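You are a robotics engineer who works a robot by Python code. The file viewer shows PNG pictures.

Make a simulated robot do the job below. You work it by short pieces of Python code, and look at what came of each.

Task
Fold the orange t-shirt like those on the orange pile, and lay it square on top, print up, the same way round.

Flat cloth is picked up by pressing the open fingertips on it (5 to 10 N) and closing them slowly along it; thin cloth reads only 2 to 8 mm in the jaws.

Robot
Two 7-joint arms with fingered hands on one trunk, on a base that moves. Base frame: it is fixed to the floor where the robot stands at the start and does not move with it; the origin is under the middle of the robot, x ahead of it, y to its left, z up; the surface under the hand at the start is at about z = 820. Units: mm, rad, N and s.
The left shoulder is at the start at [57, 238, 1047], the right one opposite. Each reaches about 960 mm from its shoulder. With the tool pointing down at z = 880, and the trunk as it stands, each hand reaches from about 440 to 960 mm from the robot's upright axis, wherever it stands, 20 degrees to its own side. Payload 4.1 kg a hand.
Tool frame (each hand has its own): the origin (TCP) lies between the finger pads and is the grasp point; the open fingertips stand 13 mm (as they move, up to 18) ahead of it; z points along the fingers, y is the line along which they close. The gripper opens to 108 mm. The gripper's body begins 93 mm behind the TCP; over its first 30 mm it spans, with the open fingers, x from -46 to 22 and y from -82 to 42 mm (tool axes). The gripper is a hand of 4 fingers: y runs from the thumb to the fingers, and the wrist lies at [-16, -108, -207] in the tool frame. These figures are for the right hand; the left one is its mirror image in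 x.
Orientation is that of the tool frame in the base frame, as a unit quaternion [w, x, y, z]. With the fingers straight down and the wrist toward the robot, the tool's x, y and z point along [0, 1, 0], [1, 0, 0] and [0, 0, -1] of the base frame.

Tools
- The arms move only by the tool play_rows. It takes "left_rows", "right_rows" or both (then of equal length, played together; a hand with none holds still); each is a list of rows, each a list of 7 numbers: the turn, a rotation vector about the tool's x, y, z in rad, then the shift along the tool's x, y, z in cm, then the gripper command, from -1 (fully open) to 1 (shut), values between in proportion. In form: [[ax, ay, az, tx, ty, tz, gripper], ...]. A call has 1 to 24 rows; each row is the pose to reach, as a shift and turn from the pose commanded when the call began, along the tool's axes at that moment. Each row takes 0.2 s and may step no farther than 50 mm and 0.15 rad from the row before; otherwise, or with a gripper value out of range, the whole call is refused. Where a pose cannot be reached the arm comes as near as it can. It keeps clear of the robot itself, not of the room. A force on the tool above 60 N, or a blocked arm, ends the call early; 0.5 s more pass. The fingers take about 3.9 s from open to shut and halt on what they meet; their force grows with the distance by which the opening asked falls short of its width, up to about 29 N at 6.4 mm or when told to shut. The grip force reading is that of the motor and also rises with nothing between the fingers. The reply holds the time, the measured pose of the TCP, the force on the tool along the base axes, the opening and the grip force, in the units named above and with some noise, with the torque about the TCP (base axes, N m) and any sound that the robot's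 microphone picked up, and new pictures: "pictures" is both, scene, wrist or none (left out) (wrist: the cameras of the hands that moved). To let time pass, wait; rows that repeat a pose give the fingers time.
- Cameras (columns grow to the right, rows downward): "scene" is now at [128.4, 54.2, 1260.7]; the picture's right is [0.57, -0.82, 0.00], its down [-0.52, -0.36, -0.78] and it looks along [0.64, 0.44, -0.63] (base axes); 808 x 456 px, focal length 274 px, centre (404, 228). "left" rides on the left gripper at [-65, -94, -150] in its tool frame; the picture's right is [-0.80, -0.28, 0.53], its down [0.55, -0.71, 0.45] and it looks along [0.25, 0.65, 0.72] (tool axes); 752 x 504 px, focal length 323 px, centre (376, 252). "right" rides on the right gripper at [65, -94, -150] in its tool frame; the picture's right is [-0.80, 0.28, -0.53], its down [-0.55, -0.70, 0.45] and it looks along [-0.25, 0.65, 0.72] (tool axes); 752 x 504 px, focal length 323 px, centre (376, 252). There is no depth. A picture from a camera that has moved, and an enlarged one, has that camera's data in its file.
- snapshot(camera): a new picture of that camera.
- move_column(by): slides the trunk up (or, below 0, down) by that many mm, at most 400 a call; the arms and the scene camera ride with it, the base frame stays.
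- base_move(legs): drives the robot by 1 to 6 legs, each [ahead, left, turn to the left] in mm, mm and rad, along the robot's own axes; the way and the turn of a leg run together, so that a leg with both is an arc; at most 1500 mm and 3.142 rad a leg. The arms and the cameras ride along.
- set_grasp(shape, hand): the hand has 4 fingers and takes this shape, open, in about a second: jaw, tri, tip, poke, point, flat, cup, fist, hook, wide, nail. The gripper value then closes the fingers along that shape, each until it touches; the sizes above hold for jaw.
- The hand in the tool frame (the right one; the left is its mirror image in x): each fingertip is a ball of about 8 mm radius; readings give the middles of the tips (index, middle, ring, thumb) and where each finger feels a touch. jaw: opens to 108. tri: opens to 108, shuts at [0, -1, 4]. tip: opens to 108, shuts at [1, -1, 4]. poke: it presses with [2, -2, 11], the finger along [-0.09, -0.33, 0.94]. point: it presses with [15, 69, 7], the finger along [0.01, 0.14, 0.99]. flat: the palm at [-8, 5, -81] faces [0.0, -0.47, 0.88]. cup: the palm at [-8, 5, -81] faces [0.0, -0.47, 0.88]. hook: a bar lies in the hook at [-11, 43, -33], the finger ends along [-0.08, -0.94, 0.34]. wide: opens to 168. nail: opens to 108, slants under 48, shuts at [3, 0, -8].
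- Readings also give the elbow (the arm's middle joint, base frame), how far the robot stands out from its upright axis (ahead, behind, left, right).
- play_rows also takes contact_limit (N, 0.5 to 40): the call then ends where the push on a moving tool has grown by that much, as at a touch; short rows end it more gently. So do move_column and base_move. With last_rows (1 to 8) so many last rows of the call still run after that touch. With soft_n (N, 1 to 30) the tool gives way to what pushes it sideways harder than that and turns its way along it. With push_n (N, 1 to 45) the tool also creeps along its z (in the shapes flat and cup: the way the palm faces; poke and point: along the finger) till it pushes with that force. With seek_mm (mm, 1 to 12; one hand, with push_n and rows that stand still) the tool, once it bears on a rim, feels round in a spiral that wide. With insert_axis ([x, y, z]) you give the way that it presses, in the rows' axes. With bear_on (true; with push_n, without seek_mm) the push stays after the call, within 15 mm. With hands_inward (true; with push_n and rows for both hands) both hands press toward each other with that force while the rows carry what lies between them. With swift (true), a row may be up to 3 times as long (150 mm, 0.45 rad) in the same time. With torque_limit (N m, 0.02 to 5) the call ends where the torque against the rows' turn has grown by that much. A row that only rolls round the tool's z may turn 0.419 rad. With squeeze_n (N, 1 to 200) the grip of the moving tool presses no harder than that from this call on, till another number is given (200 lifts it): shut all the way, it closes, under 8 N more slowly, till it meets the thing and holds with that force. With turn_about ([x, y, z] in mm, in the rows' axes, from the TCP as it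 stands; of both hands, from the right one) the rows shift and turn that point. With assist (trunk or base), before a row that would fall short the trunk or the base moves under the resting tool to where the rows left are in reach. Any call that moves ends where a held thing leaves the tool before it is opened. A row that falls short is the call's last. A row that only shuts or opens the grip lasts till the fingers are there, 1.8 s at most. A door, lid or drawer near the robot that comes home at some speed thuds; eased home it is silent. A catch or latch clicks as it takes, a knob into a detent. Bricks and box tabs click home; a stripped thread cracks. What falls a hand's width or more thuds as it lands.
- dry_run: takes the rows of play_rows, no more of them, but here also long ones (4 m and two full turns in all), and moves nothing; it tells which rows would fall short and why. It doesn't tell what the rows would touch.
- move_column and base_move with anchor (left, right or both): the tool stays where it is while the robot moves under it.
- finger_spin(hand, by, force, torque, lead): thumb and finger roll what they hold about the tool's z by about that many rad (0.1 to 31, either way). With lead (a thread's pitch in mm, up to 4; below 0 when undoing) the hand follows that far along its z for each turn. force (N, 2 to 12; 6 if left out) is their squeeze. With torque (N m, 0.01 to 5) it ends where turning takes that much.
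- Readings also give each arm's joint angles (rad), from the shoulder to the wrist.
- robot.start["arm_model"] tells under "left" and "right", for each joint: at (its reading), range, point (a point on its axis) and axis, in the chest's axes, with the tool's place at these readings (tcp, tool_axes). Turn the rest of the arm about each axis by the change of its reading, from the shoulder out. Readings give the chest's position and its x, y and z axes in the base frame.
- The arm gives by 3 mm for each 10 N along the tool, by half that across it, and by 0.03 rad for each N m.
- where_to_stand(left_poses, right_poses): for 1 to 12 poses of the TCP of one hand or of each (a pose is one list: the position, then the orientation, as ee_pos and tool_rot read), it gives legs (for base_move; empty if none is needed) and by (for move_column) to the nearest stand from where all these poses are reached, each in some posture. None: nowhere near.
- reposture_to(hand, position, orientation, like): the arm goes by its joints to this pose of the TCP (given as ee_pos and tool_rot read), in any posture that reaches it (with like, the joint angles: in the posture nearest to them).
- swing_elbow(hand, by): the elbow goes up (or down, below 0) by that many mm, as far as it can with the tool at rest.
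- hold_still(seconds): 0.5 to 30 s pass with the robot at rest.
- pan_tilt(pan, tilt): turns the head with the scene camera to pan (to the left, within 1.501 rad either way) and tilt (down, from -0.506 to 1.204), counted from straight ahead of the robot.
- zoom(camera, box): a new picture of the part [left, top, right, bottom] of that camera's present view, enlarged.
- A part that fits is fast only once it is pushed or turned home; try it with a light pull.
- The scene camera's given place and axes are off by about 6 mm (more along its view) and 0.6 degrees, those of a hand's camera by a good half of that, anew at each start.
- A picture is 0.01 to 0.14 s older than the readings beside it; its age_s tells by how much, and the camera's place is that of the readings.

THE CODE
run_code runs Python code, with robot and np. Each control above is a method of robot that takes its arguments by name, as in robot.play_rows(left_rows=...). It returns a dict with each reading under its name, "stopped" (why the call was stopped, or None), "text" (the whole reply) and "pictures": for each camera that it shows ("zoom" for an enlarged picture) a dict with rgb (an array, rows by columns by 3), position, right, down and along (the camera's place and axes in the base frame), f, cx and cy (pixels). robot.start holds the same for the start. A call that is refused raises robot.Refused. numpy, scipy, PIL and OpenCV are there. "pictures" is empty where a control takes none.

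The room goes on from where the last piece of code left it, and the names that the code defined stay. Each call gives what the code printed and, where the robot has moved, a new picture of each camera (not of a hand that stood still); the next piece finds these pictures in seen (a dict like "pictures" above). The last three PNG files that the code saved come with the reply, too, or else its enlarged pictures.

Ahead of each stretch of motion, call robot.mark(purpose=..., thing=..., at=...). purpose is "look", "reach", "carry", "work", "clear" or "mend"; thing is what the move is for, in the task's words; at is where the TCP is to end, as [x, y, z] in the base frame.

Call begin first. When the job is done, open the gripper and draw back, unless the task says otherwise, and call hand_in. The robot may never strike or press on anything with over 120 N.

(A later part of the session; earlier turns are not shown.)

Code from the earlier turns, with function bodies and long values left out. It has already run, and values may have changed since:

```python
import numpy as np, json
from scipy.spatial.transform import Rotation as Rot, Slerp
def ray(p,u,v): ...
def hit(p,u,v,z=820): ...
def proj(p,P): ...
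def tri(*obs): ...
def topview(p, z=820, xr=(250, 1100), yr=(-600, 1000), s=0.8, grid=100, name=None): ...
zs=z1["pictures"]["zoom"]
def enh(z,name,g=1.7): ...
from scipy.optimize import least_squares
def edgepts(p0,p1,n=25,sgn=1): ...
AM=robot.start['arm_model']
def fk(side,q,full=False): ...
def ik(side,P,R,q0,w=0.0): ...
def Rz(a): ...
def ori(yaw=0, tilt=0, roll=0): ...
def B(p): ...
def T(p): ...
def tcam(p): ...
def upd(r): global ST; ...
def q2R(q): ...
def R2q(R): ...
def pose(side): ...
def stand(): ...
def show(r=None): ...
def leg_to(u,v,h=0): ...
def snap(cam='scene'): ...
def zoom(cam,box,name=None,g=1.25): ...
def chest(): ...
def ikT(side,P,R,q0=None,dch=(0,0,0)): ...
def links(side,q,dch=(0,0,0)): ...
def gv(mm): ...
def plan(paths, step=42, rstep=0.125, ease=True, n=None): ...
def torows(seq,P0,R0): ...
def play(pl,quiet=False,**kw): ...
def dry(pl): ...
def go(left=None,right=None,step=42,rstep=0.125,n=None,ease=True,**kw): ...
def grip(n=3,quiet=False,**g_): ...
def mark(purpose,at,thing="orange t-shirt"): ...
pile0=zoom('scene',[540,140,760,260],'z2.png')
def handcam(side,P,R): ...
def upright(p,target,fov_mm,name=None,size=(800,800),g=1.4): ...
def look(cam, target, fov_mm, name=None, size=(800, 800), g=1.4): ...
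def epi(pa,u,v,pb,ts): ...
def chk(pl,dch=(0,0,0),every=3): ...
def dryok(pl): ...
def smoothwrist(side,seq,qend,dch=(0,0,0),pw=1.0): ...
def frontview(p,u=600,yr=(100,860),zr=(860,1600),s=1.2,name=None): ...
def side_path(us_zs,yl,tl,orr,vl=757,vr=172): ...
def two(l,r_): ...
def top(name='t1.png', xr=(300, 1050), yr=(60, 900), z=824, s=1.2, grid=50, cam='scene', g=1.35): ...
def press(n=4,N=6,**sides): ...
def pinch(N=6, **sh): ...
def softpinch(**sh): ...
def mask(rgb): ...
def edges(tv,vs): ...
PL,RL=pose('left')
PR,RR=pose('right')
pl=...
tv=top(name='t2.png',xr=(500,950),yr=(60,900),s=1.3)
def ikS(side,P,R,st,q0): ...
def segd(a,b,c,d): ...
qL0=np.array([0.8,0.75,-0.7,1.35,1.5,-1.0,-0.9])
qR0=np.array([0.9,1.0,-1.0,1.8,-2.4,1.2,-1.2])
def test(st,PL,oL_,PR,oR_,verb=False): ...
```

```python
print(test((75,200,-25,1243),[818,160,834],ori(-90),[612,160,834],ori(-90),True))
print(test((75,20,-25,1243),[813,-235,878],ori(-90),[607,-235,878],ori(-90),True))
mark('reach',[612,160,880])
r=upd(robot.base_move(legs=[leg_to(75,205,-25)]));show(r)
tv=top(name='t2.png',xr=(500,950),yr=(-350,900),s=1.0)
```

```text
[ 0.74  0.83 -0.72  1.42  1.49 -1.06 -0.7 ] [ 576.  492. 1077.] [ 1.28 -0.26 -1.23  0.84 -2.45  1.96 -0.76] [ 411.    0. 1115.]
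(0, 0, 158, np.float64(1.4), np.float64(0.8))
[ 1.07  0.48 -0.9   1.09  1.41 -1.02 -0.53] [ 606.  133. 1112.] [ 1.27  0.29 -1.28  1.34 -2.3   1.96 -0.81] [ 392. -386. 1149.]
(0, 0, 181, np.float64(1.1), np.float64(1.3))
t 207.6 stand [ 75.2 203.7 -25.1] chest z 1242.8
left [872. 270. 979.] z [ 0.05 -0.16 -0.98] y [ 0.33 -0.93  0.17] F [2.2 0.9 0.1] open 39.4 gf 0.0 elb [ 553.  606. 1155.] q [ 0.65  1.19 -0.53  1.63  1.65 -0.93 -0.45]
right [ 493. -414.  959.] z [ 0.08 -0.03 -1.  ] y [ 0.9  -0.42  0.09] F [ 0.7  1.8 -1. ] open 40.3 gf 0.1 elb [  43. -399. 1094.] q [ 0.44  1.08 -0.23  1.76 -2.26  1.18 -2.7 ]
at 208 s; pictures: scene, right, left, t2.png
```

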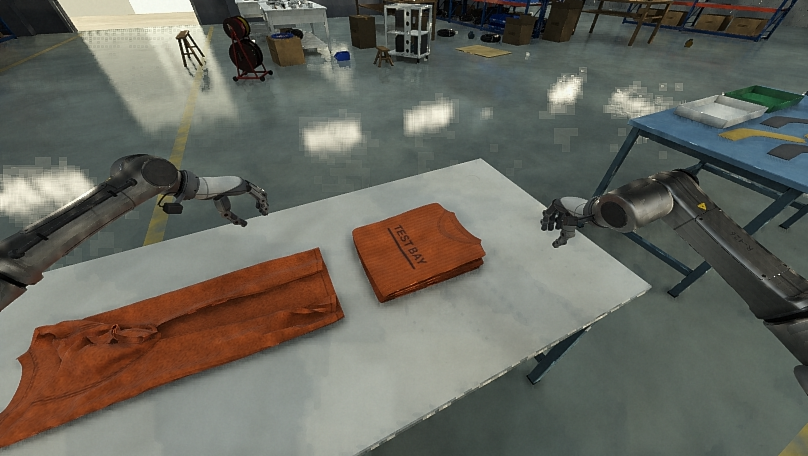

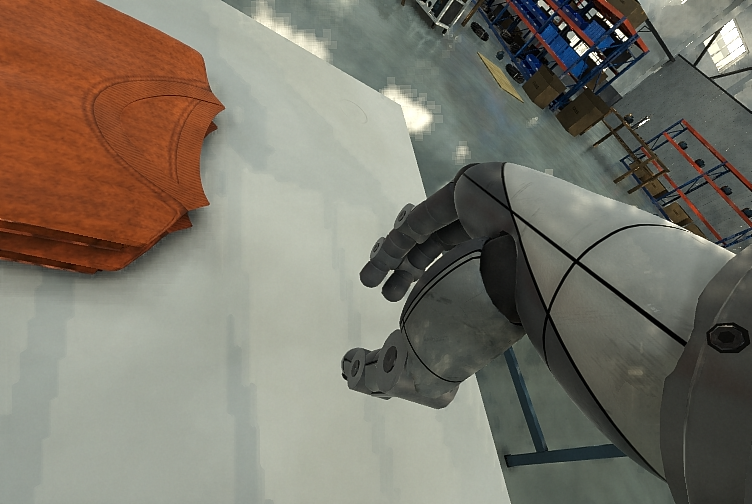

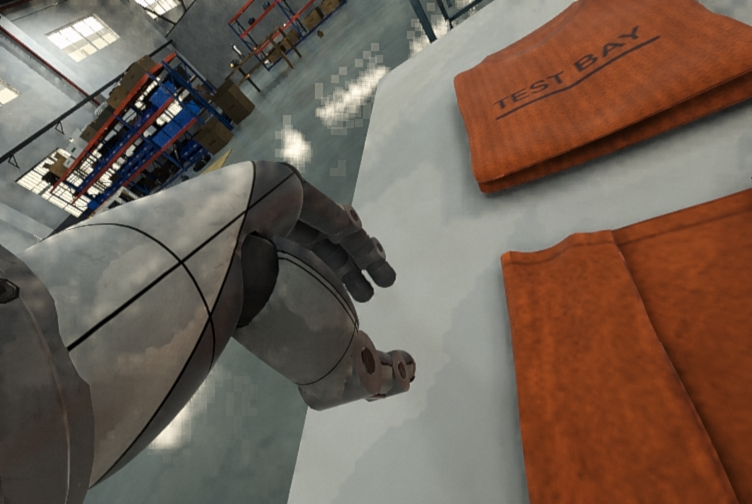

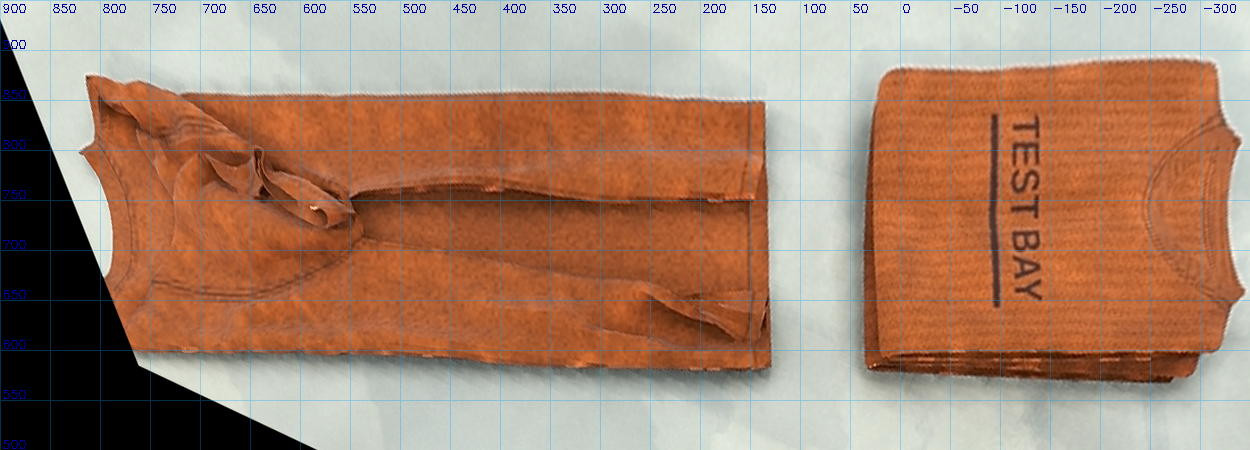

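```python
pv=top(name='t1.png',xr=(520,900),yr=(-350,80),z=859,s=2.2)
PR1=look('right',[700,-260,850],260,'z1.png',size=(1000,700),g=1.4)
PS1=zoom('scene',[340,190,500,310],'z2.png')
```

```text
at 208 s; pictures: t1.png, z1.png, z2.png
```

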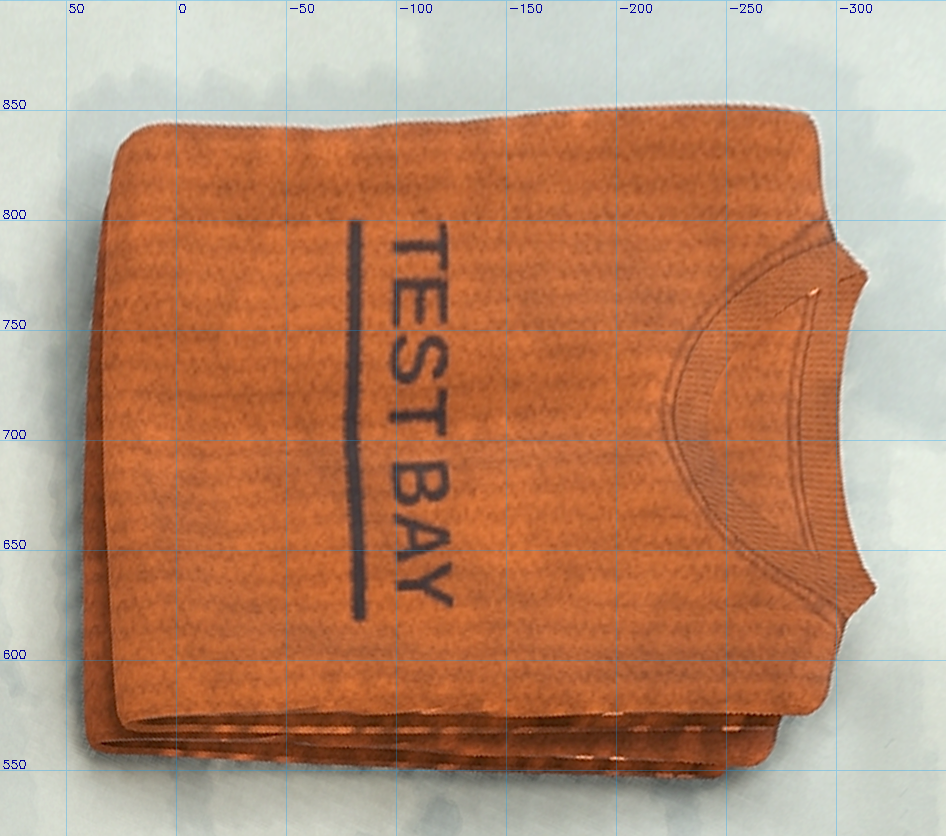

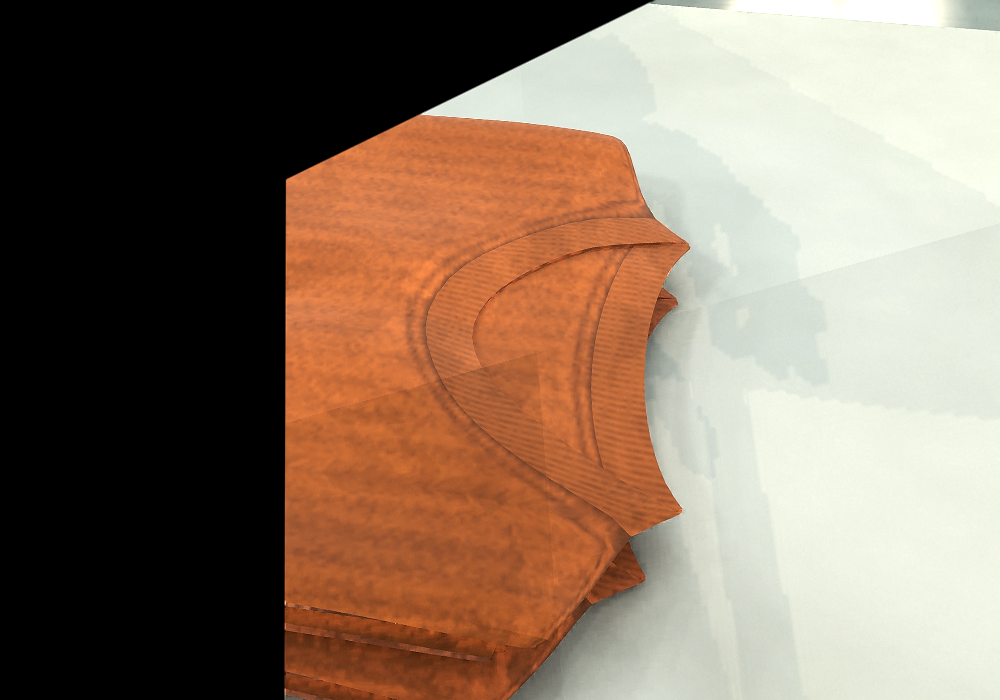

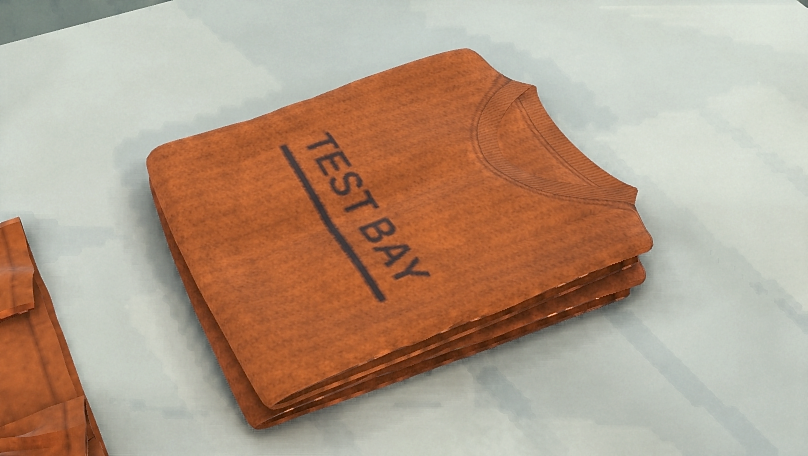

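```python
ZS=tcam(zs)
print('near tip',tri((PR1,682,511),(PS1,637,189),(ZS,670,350),(pile0,713,262)))
print('far tip',tri((PR1,689,247),(PS1,535,86),(ZS,607,217),(pile0,539,139)))
print('neck low',tri((PR1,425,325),(PS1,478,140),(ZS,490,215)))
print('near shoulder',tri((PR1,545,645),(PS1,651,246),(ZS,648,390),(pile0,759,314)))
print('far shoulder',tri((PR1,622,140),(PS1,472,51),(ZS,553,153)))
print('hem near',tri((PR1,492,660),(ZS,614,388)))
print('fold near',tri((PS1,272,408),(ZS,141,238),(pile0,222,323)))
print('line near',tri((PS1,383,299),(ZS,293,241),(pile0,365,268)),'line far',tri((PS1,284,147),(ZS,299,118),(pile0,213,115)))
oH=ori(-90)
pl=plan({'left':[([850,215,930],ori(-82,4),gv(36)),([818,160,880],oH,gv(36)),([818,160,846],oH,gv(36))],
         'right':[([560,-120,950],ori(-60,2),gv(36)),([610,130,900],ori(-88),gv(36)),([612,158,848],oH,gv(36))]},step=42)
print(dryok(pl));chk(pl,every=5)
```

```text
near tip (array([ 644.3, -329.9,  841.2]), array([1.4, 1.3, 2.6, 1.3]))
far tip (array([ 790.6, -326. ,  841.5]), array([1.2, 1.1, 3. , 1.3]))
neck low (array([ 726.8, -227.9,  852.4]), array([13.6, 11.4,  3.4]))
near shoulder (array([ 581.4, -293.8,  853.3]), array([2.6, 0.6, 1.7, 1. ]))
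far shoulder (array([ 847.4, -290.4,  855.9]), array([1.4, 2.1, 2.5]))
hem near (array([ 577.9, -278.9,  847.4]), array([2.9, 2.9]))
fold near (array([577.2,  24.2, 848.6]), array([3.6, 2.4, 1.7]))
line near (array([621.6, -83.1, 855.6]), array([2.1, 1.8, 0.5])) line far (array([799.7, -80.2, 856.9]), array([2.3, 1.5, 0.8]))
('OK', 17)
left 0 [871. 267. 976.] [ 0.66  1.17 -0.54  1.6   1.65 -0.94 -0.47] 0.0 0.0 elb [ 557.  598. 1153.]
left 5 [857. 231. 945.] [ 0.73  1.08 -0.61  1.56  1.63 -1.02 -0.55] 0.0 0.0 elb [ 573.  566. 1139.]
left 10 [835. 188. 914.] [ 0.77  0.99 -0.69  1.55  1.58 -1.05 -0.58] 0.0 0.0 elb [ 584.  534. 1123.]
left 15 [818. 160. 856.] [ 0.77  0.89 -0.76  1.49  1.53 -1.04 -0.65] 0.0 0.0 elb [ 586.  504. 1097.]
left 16 [818. 160. 846.] [ 0.76  0.88 -0.77  1.47  1.52 -1.03 -0.66] 0.0 0.0 elb [ 585.  501. 1092.]
right 0 [ 498. -393.  959.] [ 0.47  1.04 -0.25  1.81 -2.33  1.25 -2.61] 0.0 0.0 elb [  57. -399. 1086.]
right 5 [ 542. -201.  954.] [ 0.72  0.62 -0.52  2.03 -2.81  1.95 -1.98] 0.0 0.0 elb [ 216. -324. 1033.]
right 10 [584. -10. 939.] [ 1.41  0.33 -1.33  1.6  -2.23  1.96 -0.89] 0.0 0.0 elb [ 405. -211. 1201.]
right 15 [612. 152. 865.] [ 1.43 -0.19 -1.4   0.91 -2.15  1.91 -0.67] 0.0 0.0 elb [ 431.  -16. 1161.]
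right 16 [612. 158. 848.] [ 1.41 -0.23 -1.41  0.86 -2.17  1.88 -0.68] 0.0 0.0 elb [ 427.   -4. 1152.]
at 208 s; pictures: scene
```

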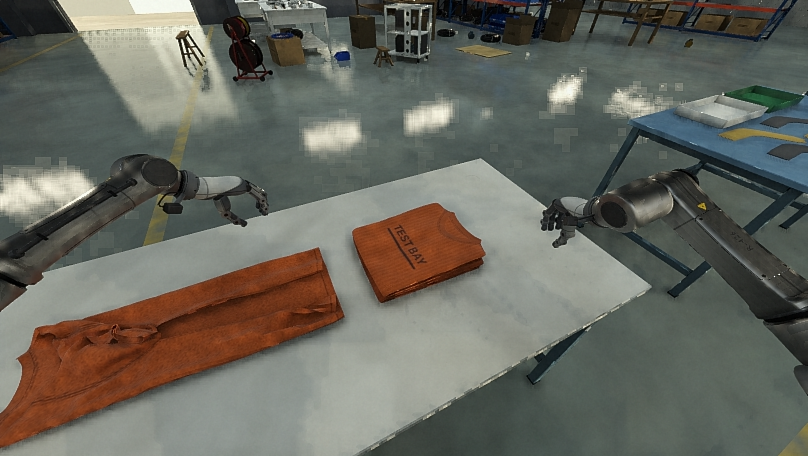

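```python
pl=plan({'left':[([850,215,930],ori(-82,4),gv(36)),([816,160,880],oH,gv(36)),([816,160,846],oH,gv(36))],
         'right':[([560,-120,950],ori(-60,2),gv(36)),([608,130,900],ori(-88),gv(36)),([610,158,848],oH,gv(36))]},step=42)
mark('reach',[610,158,836])
r=play(pl)
L2=look('left',[816,160,825],150,'z1.png',size=(800,600),g=1.6)
R2=look('right',[610,158,825],150,'z2.png',size=(800,600),g=1.5)
```

```text
t 212.1 stand [ 75.1 203.9 -25.1] chest z 1242.4
left [817. 159. 846.] z [-0. -0. -1.] y [ 0. -1.  0.] F [ 0.6 -0.4 -1.6] open 37.4 gf 0.1 elb [ 583.  507. 1091.] q [ 0.76  0.89 -0.77  1.5   1.5  -1.03 -0.63]
right [610. 157. 847.] z [-0. -0. -1.] y [-0. -1.  0.] F [1.5 0.9 0.1] open 37.9 gf 0.0 elb [ 432.   -5. 1169.] q [ 1.47 -0.21 -1.51  0.89 -2.03  1.84 -0.62]
at 212 s; pictures: scene, right, left, z1.png, z2.png
```

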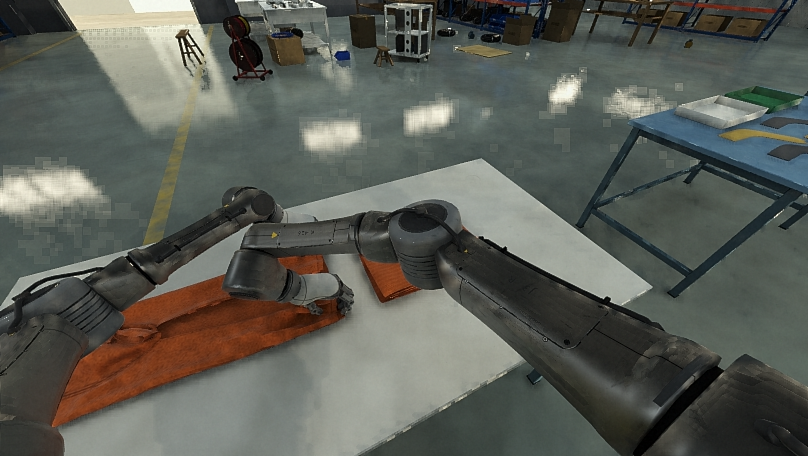

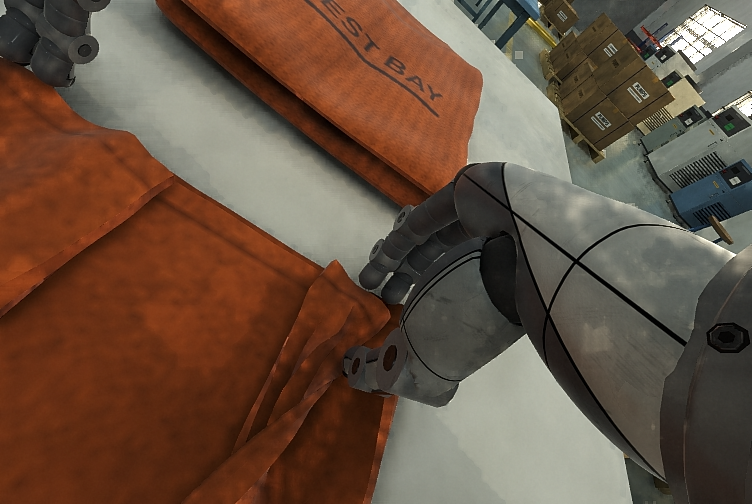

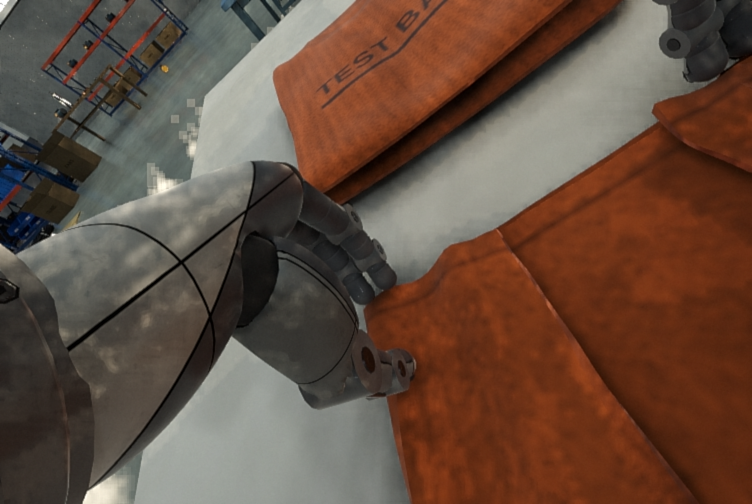

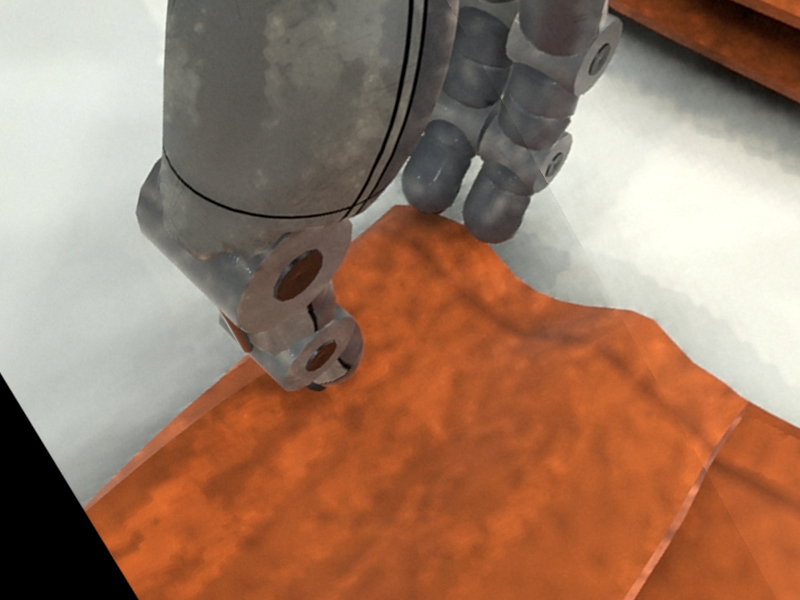

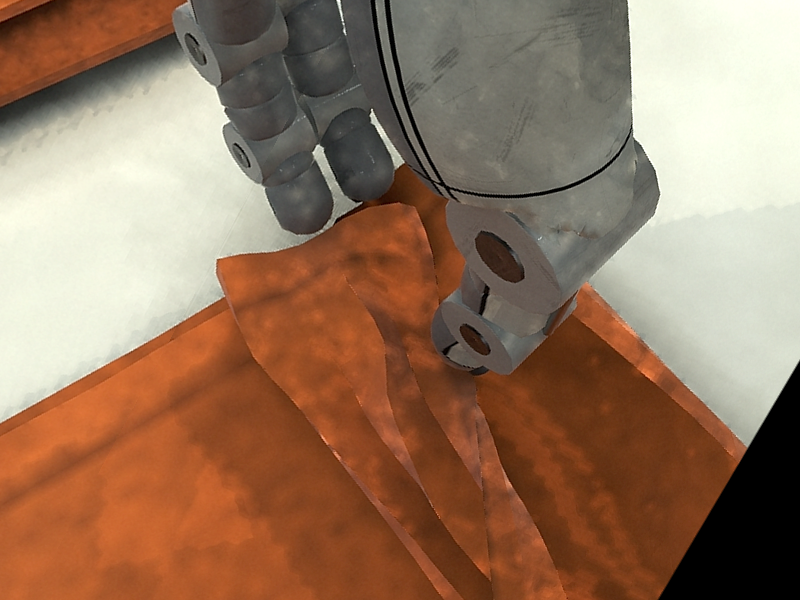

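```python
r=go(left=[([818,166,838],oH,gv(36))],right=[([608,164,838],oH,gv(36))],step=8,quiet=True)
r=press(left=1,right=1,N=7)
r=pinch(left=-16,right=-16,N=7)
L2=look('left',[816,180,830],150,'z1.png',size=(800,600),g=1.6)
R2=look('right',[610,180,830],150,'z2.png',size=(800,600),g=1.5)
```

```text
t 214.6 stand [ 75.1 203.9 -25.1] chest z 1242.7
left [818. 166. 836.] z [ 0. -0. -1.] y [ 0. -1.  0.] F [-1.3  0.5  7. ] open 36.7 gf 0.1 elb [ 581.  508. 1087.] q [ 0.74  0.88 -0.77  1.48  1.51 -1.02 -0.66]
right [608. 164. 837.] z [-0. -0. -1.] y [-0. -1.  0.] F [ 2.5 -0.4  7. ] open 33.7 gf 0.0 elb [ 427.    3. 1155.] q [ 1.43 -0.24 -1.48  0.86 -2.1   1.85 -0.64]
t 217.1 stand [ 75.1 203.9 -25.1] chest z 1242.7
left [818. 181. 834.] z [ 0.   -0.01 -1.  ] y [ 0.   -1.    0.01] F [-1.1 -1.7  8.9] open 8.7 gf 28.5 elb [ 577.  519. 1087.] q [ 0.72  0.91 -0.75  1.49  1.53 -1.01 -0.69]
right [608. 179. 836.] z [-0.   -0.01 -1.  ] y [-0.   -1.    0.01] F [ 0.8 -1.5  7.9] open 8.2 gf 29.4 elb [ 424.   21. 1155.] q [ 1.44 -0.29 -1.48  0.8  -2.1   1.84 -0.65]
at 219 s; pictures: scene, right, left, z1.png, z2.png
```

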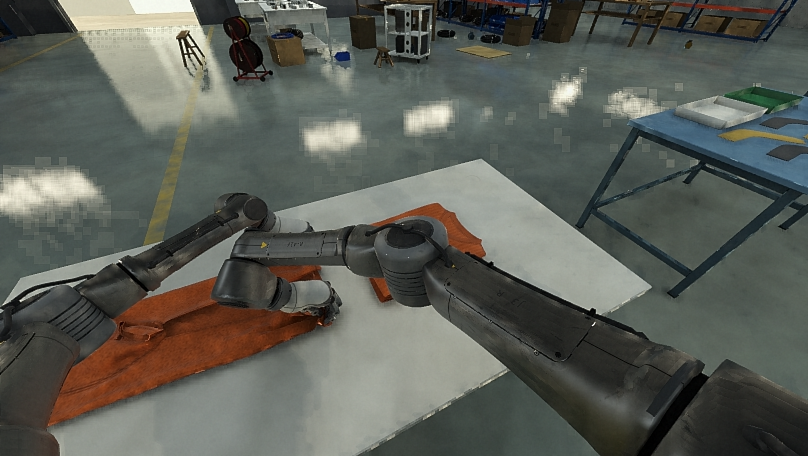

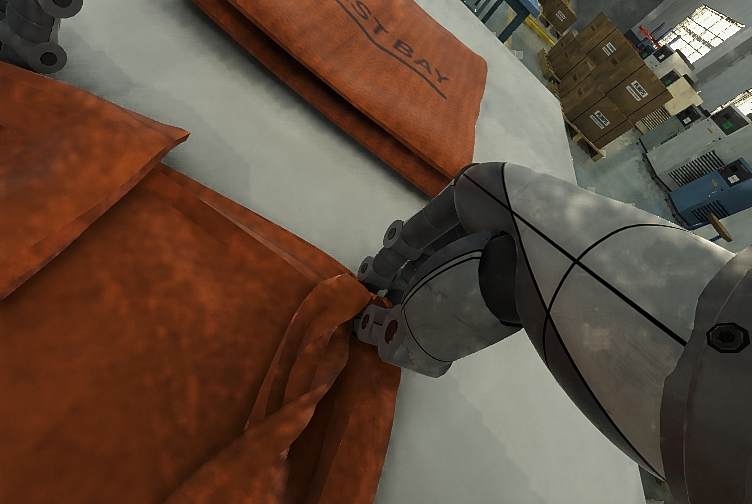

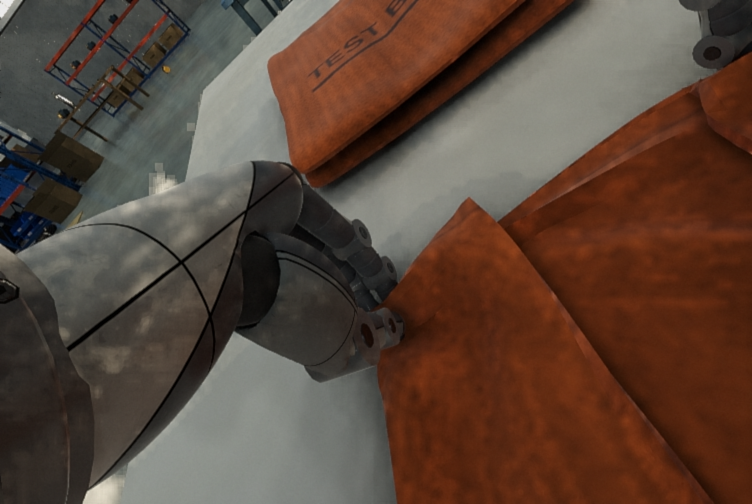

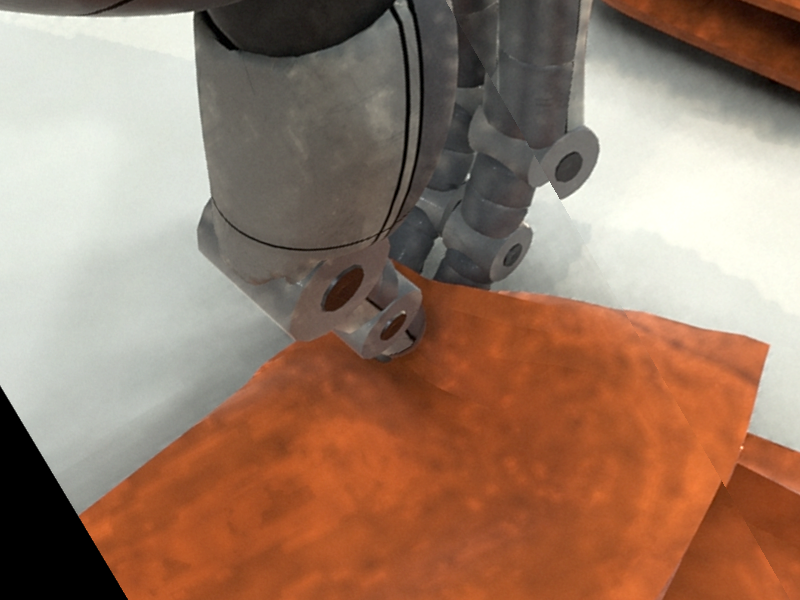

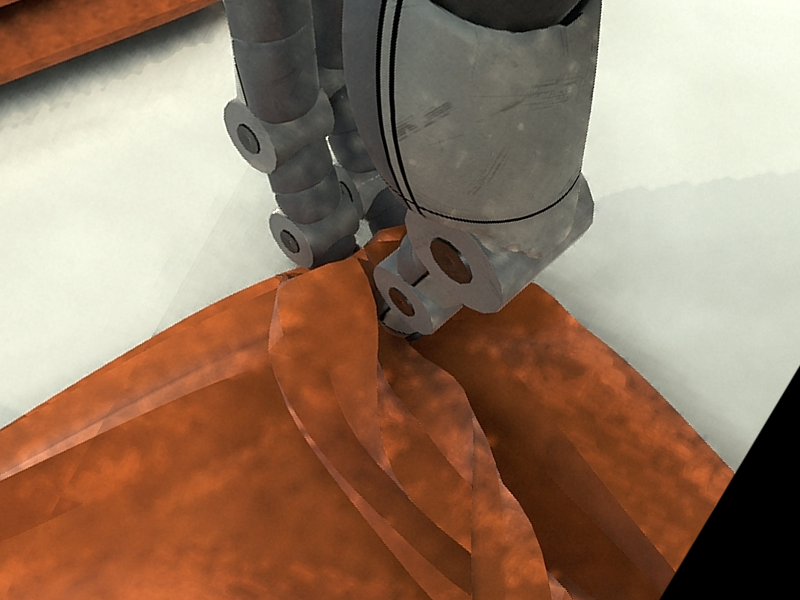

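```python
pl=plan({'left':[([818,168,885],ori(-90,3),1),([817,110,965],ori(-90,8),1)],'right':[([607,166,887],ori(-90,3),1),([605,108,965],ori(-90,8),1)]},step=22)
print(dryok(pl))
mark('carry',[605,-230,878])
r=play(pl)
```

```text
('OK', 9)
t 221.1 stand [ 75.1 203.9 -25.1] chest z 1242.4
left [817. 111. 960.] z [-0.   -0.13 -0.99] y [-0.   -0.99  0.13] F [ 0.2  1.5 -0.7] open 0.7 gf 29.1 elb [ 600.  500. 1125.] q [ 0.85  0.92 -0.68  1.6   1.58 -1.07 -0.52]
right [605. 108. 961.] z [-0.   -0.13 -0.99] y [ 0.01 -0.99  0.13] F [-1.   0.5 -1. ] open 1.4 gf 28.7 elb [ 446.  -37. 1272.] q [ 1.73 -0.05 -1.59  1.12 -1.78  1.93 -0.57]
at 221 s; pictures: scene, right, left
```

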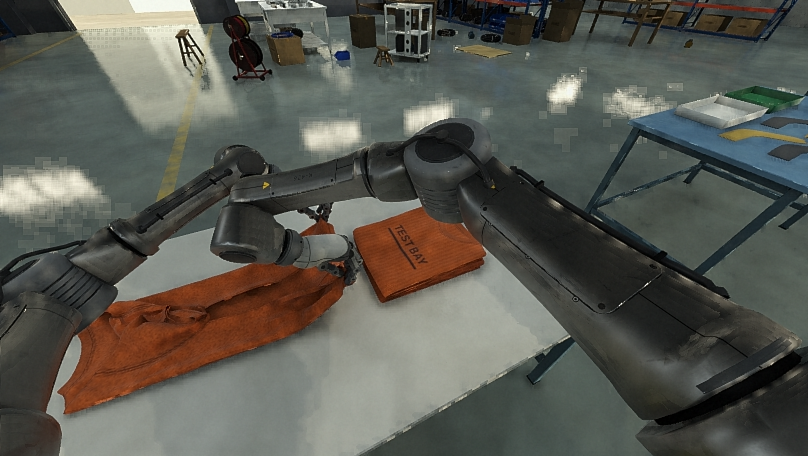

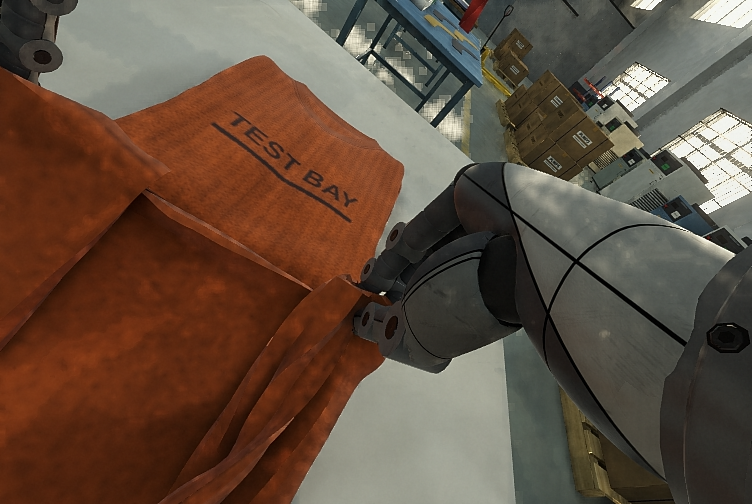

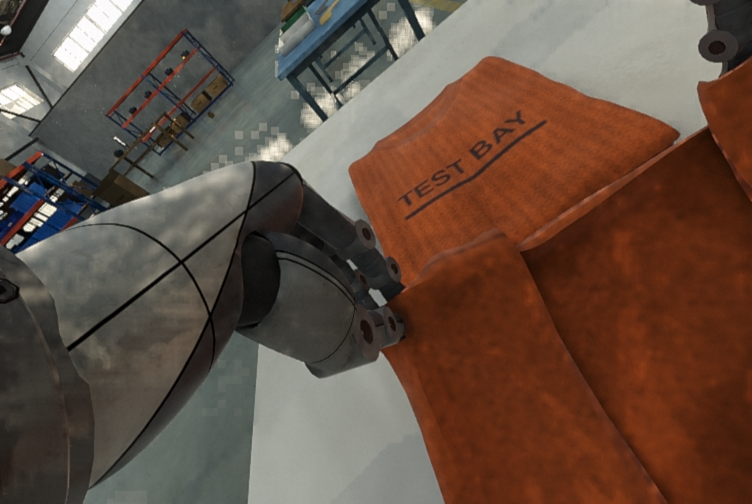

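```python
pl=plan({'left':[([816,45,1050],ori(-90,10),1)],'right':[([604,43,1050],ori(-90,10),1)]},step=24)
print(dryok(pl))
r=play(pl,quiet=True)
r=upd(robot.base_move(legs=[leg_to(75,45,-25)]));show(r)
tv=top(name='t2.png',xr=(500,950),yr=(-350,550),s=1.2)
```

```text
('OK', 6)
t 226.3 stand [ 80.7  46.3 -25.2] chest z 1242.7
left [ 815. -112. 1049.] z [ 0.   -0.18 -0.98] y [-0.   -0.98  0.18] F [1.1 0.9 0.6] open 0.7 gf 28.9 elb [ 623.  299. 1159.] q [ 1.01  0.86 -0.67  1.59  1.58 -1.12 -0.39]
right [ 604. -114. 1050.] z [-0.   -0.18 -0.98] y [ 0.   -0.98  0.18] F [ 0.3  0.1 -1. ] open 0.9 gf 28.7 elb [ 427. -219. 1392.] q [ 2.02  0.13 -1.81  1.28 -1.47  1.8  -0.61]
at 227 s; pictures: scene, right, left, t2.png
```

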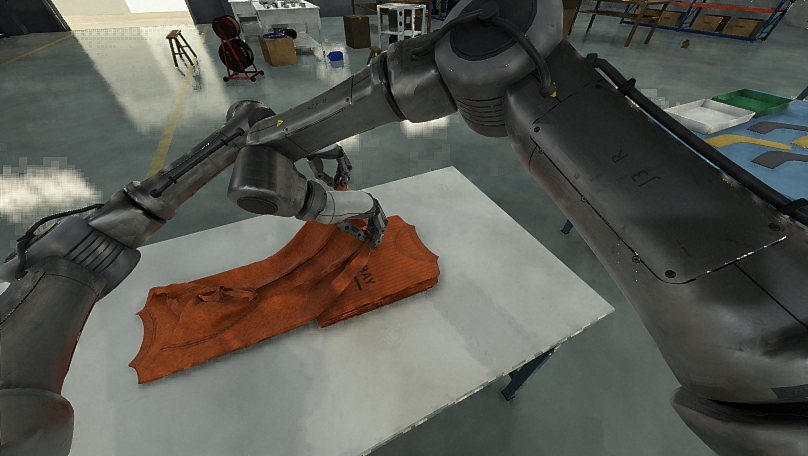

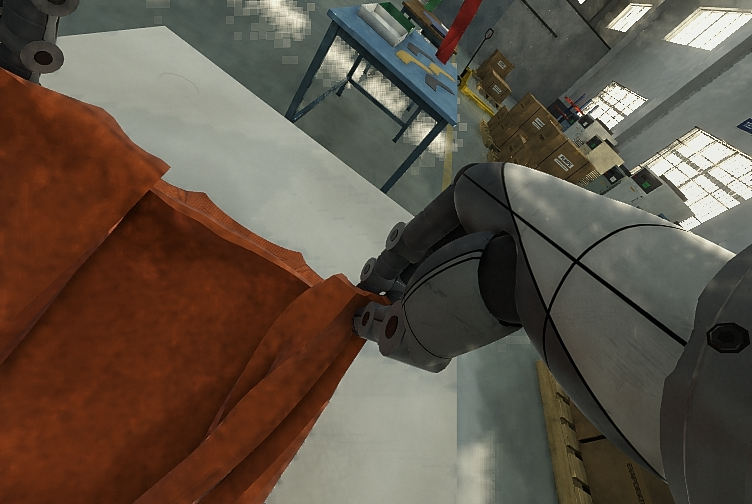

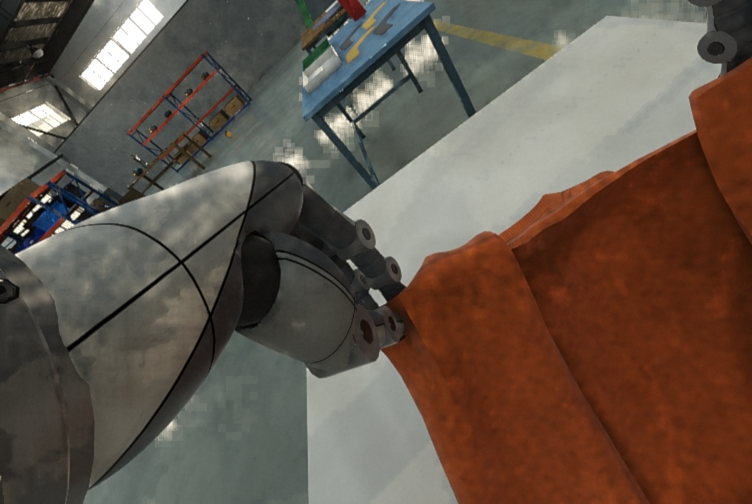

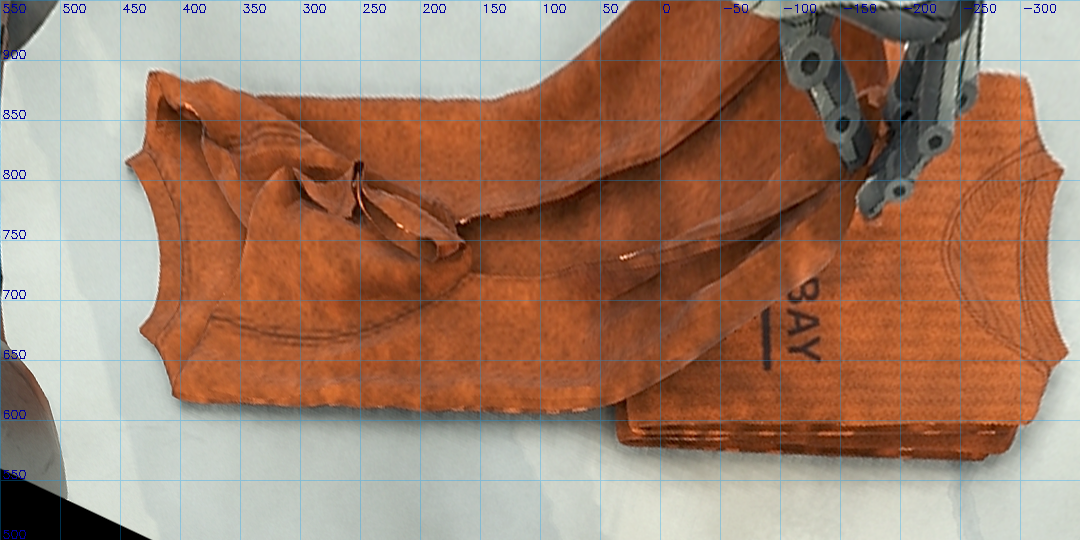

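```python
pl=plan({'left':[([772,-150,1050],ori(-90,10),1)],'right':[([560,-152,1050],ori(-90,10),1)]},step=16)
print(dryok(pl))
r=play(pl,quiet=True)
tv=top(name='t1.png',xr=(500,950),yr=(-350,550),s=1.2)
print(edges(tv,range(50,450,50)))
```

```text
('OK', 5)
[(50, 872, 592), (100, 847, 589), (150, 851, 592), (200, 856, 599), (250, 862, 608), (300, 869, 612), (350, 884, 620), (400, 829, 672)]
at 229 s; pictures: scene, right, left, t1.png
```

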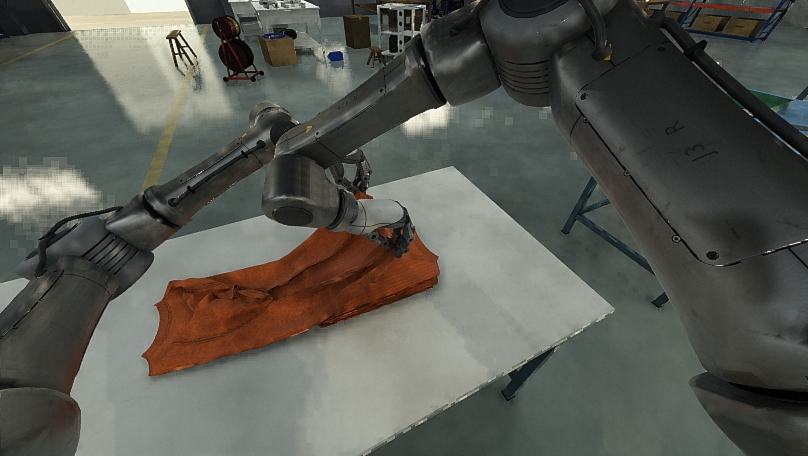

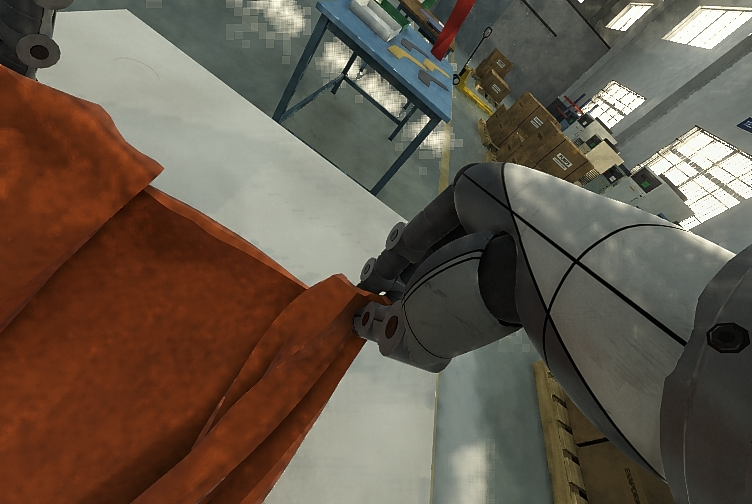

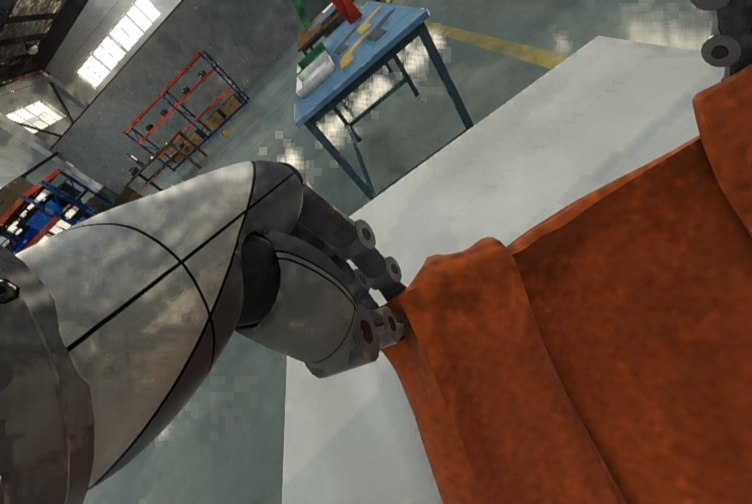

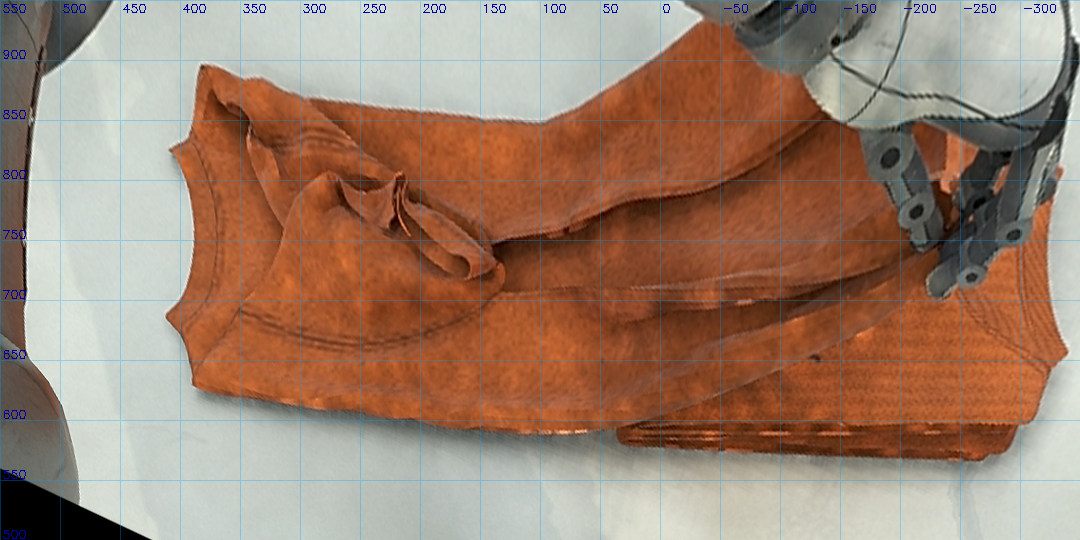

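```python
pl=plan({'left':[([796,-195,985],ori(-90,8),1),([814,-226,910],ori(-90,5),1),([819,-233,880],ori(-90,2),1)],
         'right':[([584,-197,985],ori(-90,8),1),([602,-228,910],ori(-90,5),1),([607,-235,880],ori(-90,2),1)]},step=22)
print(dryok(pl))
r=play(pl)
tv=top(name='t1.png',xr=(500,950),yr=(-350,450),s=1.3,z=862)
L2=look('left',[780,-240,865],220,'z1.png',size=(900,650),g=1.6)
R2=look('right',[640,-240,865],220,'z2.png',size=(900,650),g=1.5)
```

```text
('OK', 11)
t 231.2 stand [ 80.7  46.5 -25.2] chest z 1242.7
left [ 820. -233.  881.] z [ 0.01 -0.04 -1.  ] y [-0.   -1.    0.04] F [-0.7  1.5  2.3] open 0.7 gf 28.8 elb [ 607.  145. 1109.] q [ 1.08  0.45 -0.87  1.07  1.39 -1.   -0.54]
right [ 607. -234.  881.] z [ 0.   -0.03 -1.  ] y [-0.   -1.    0.03] F [0.5 0.5 1.7] open 0.9 gf 28.4 elb [ 428. -313. 1304.] q [ 1.74  0.26 -2.    1.33 -1.65  1.44 -0.6 ]
at 231 s; pictures: scene, right, left, t1.png, z1.png, z2.png
```

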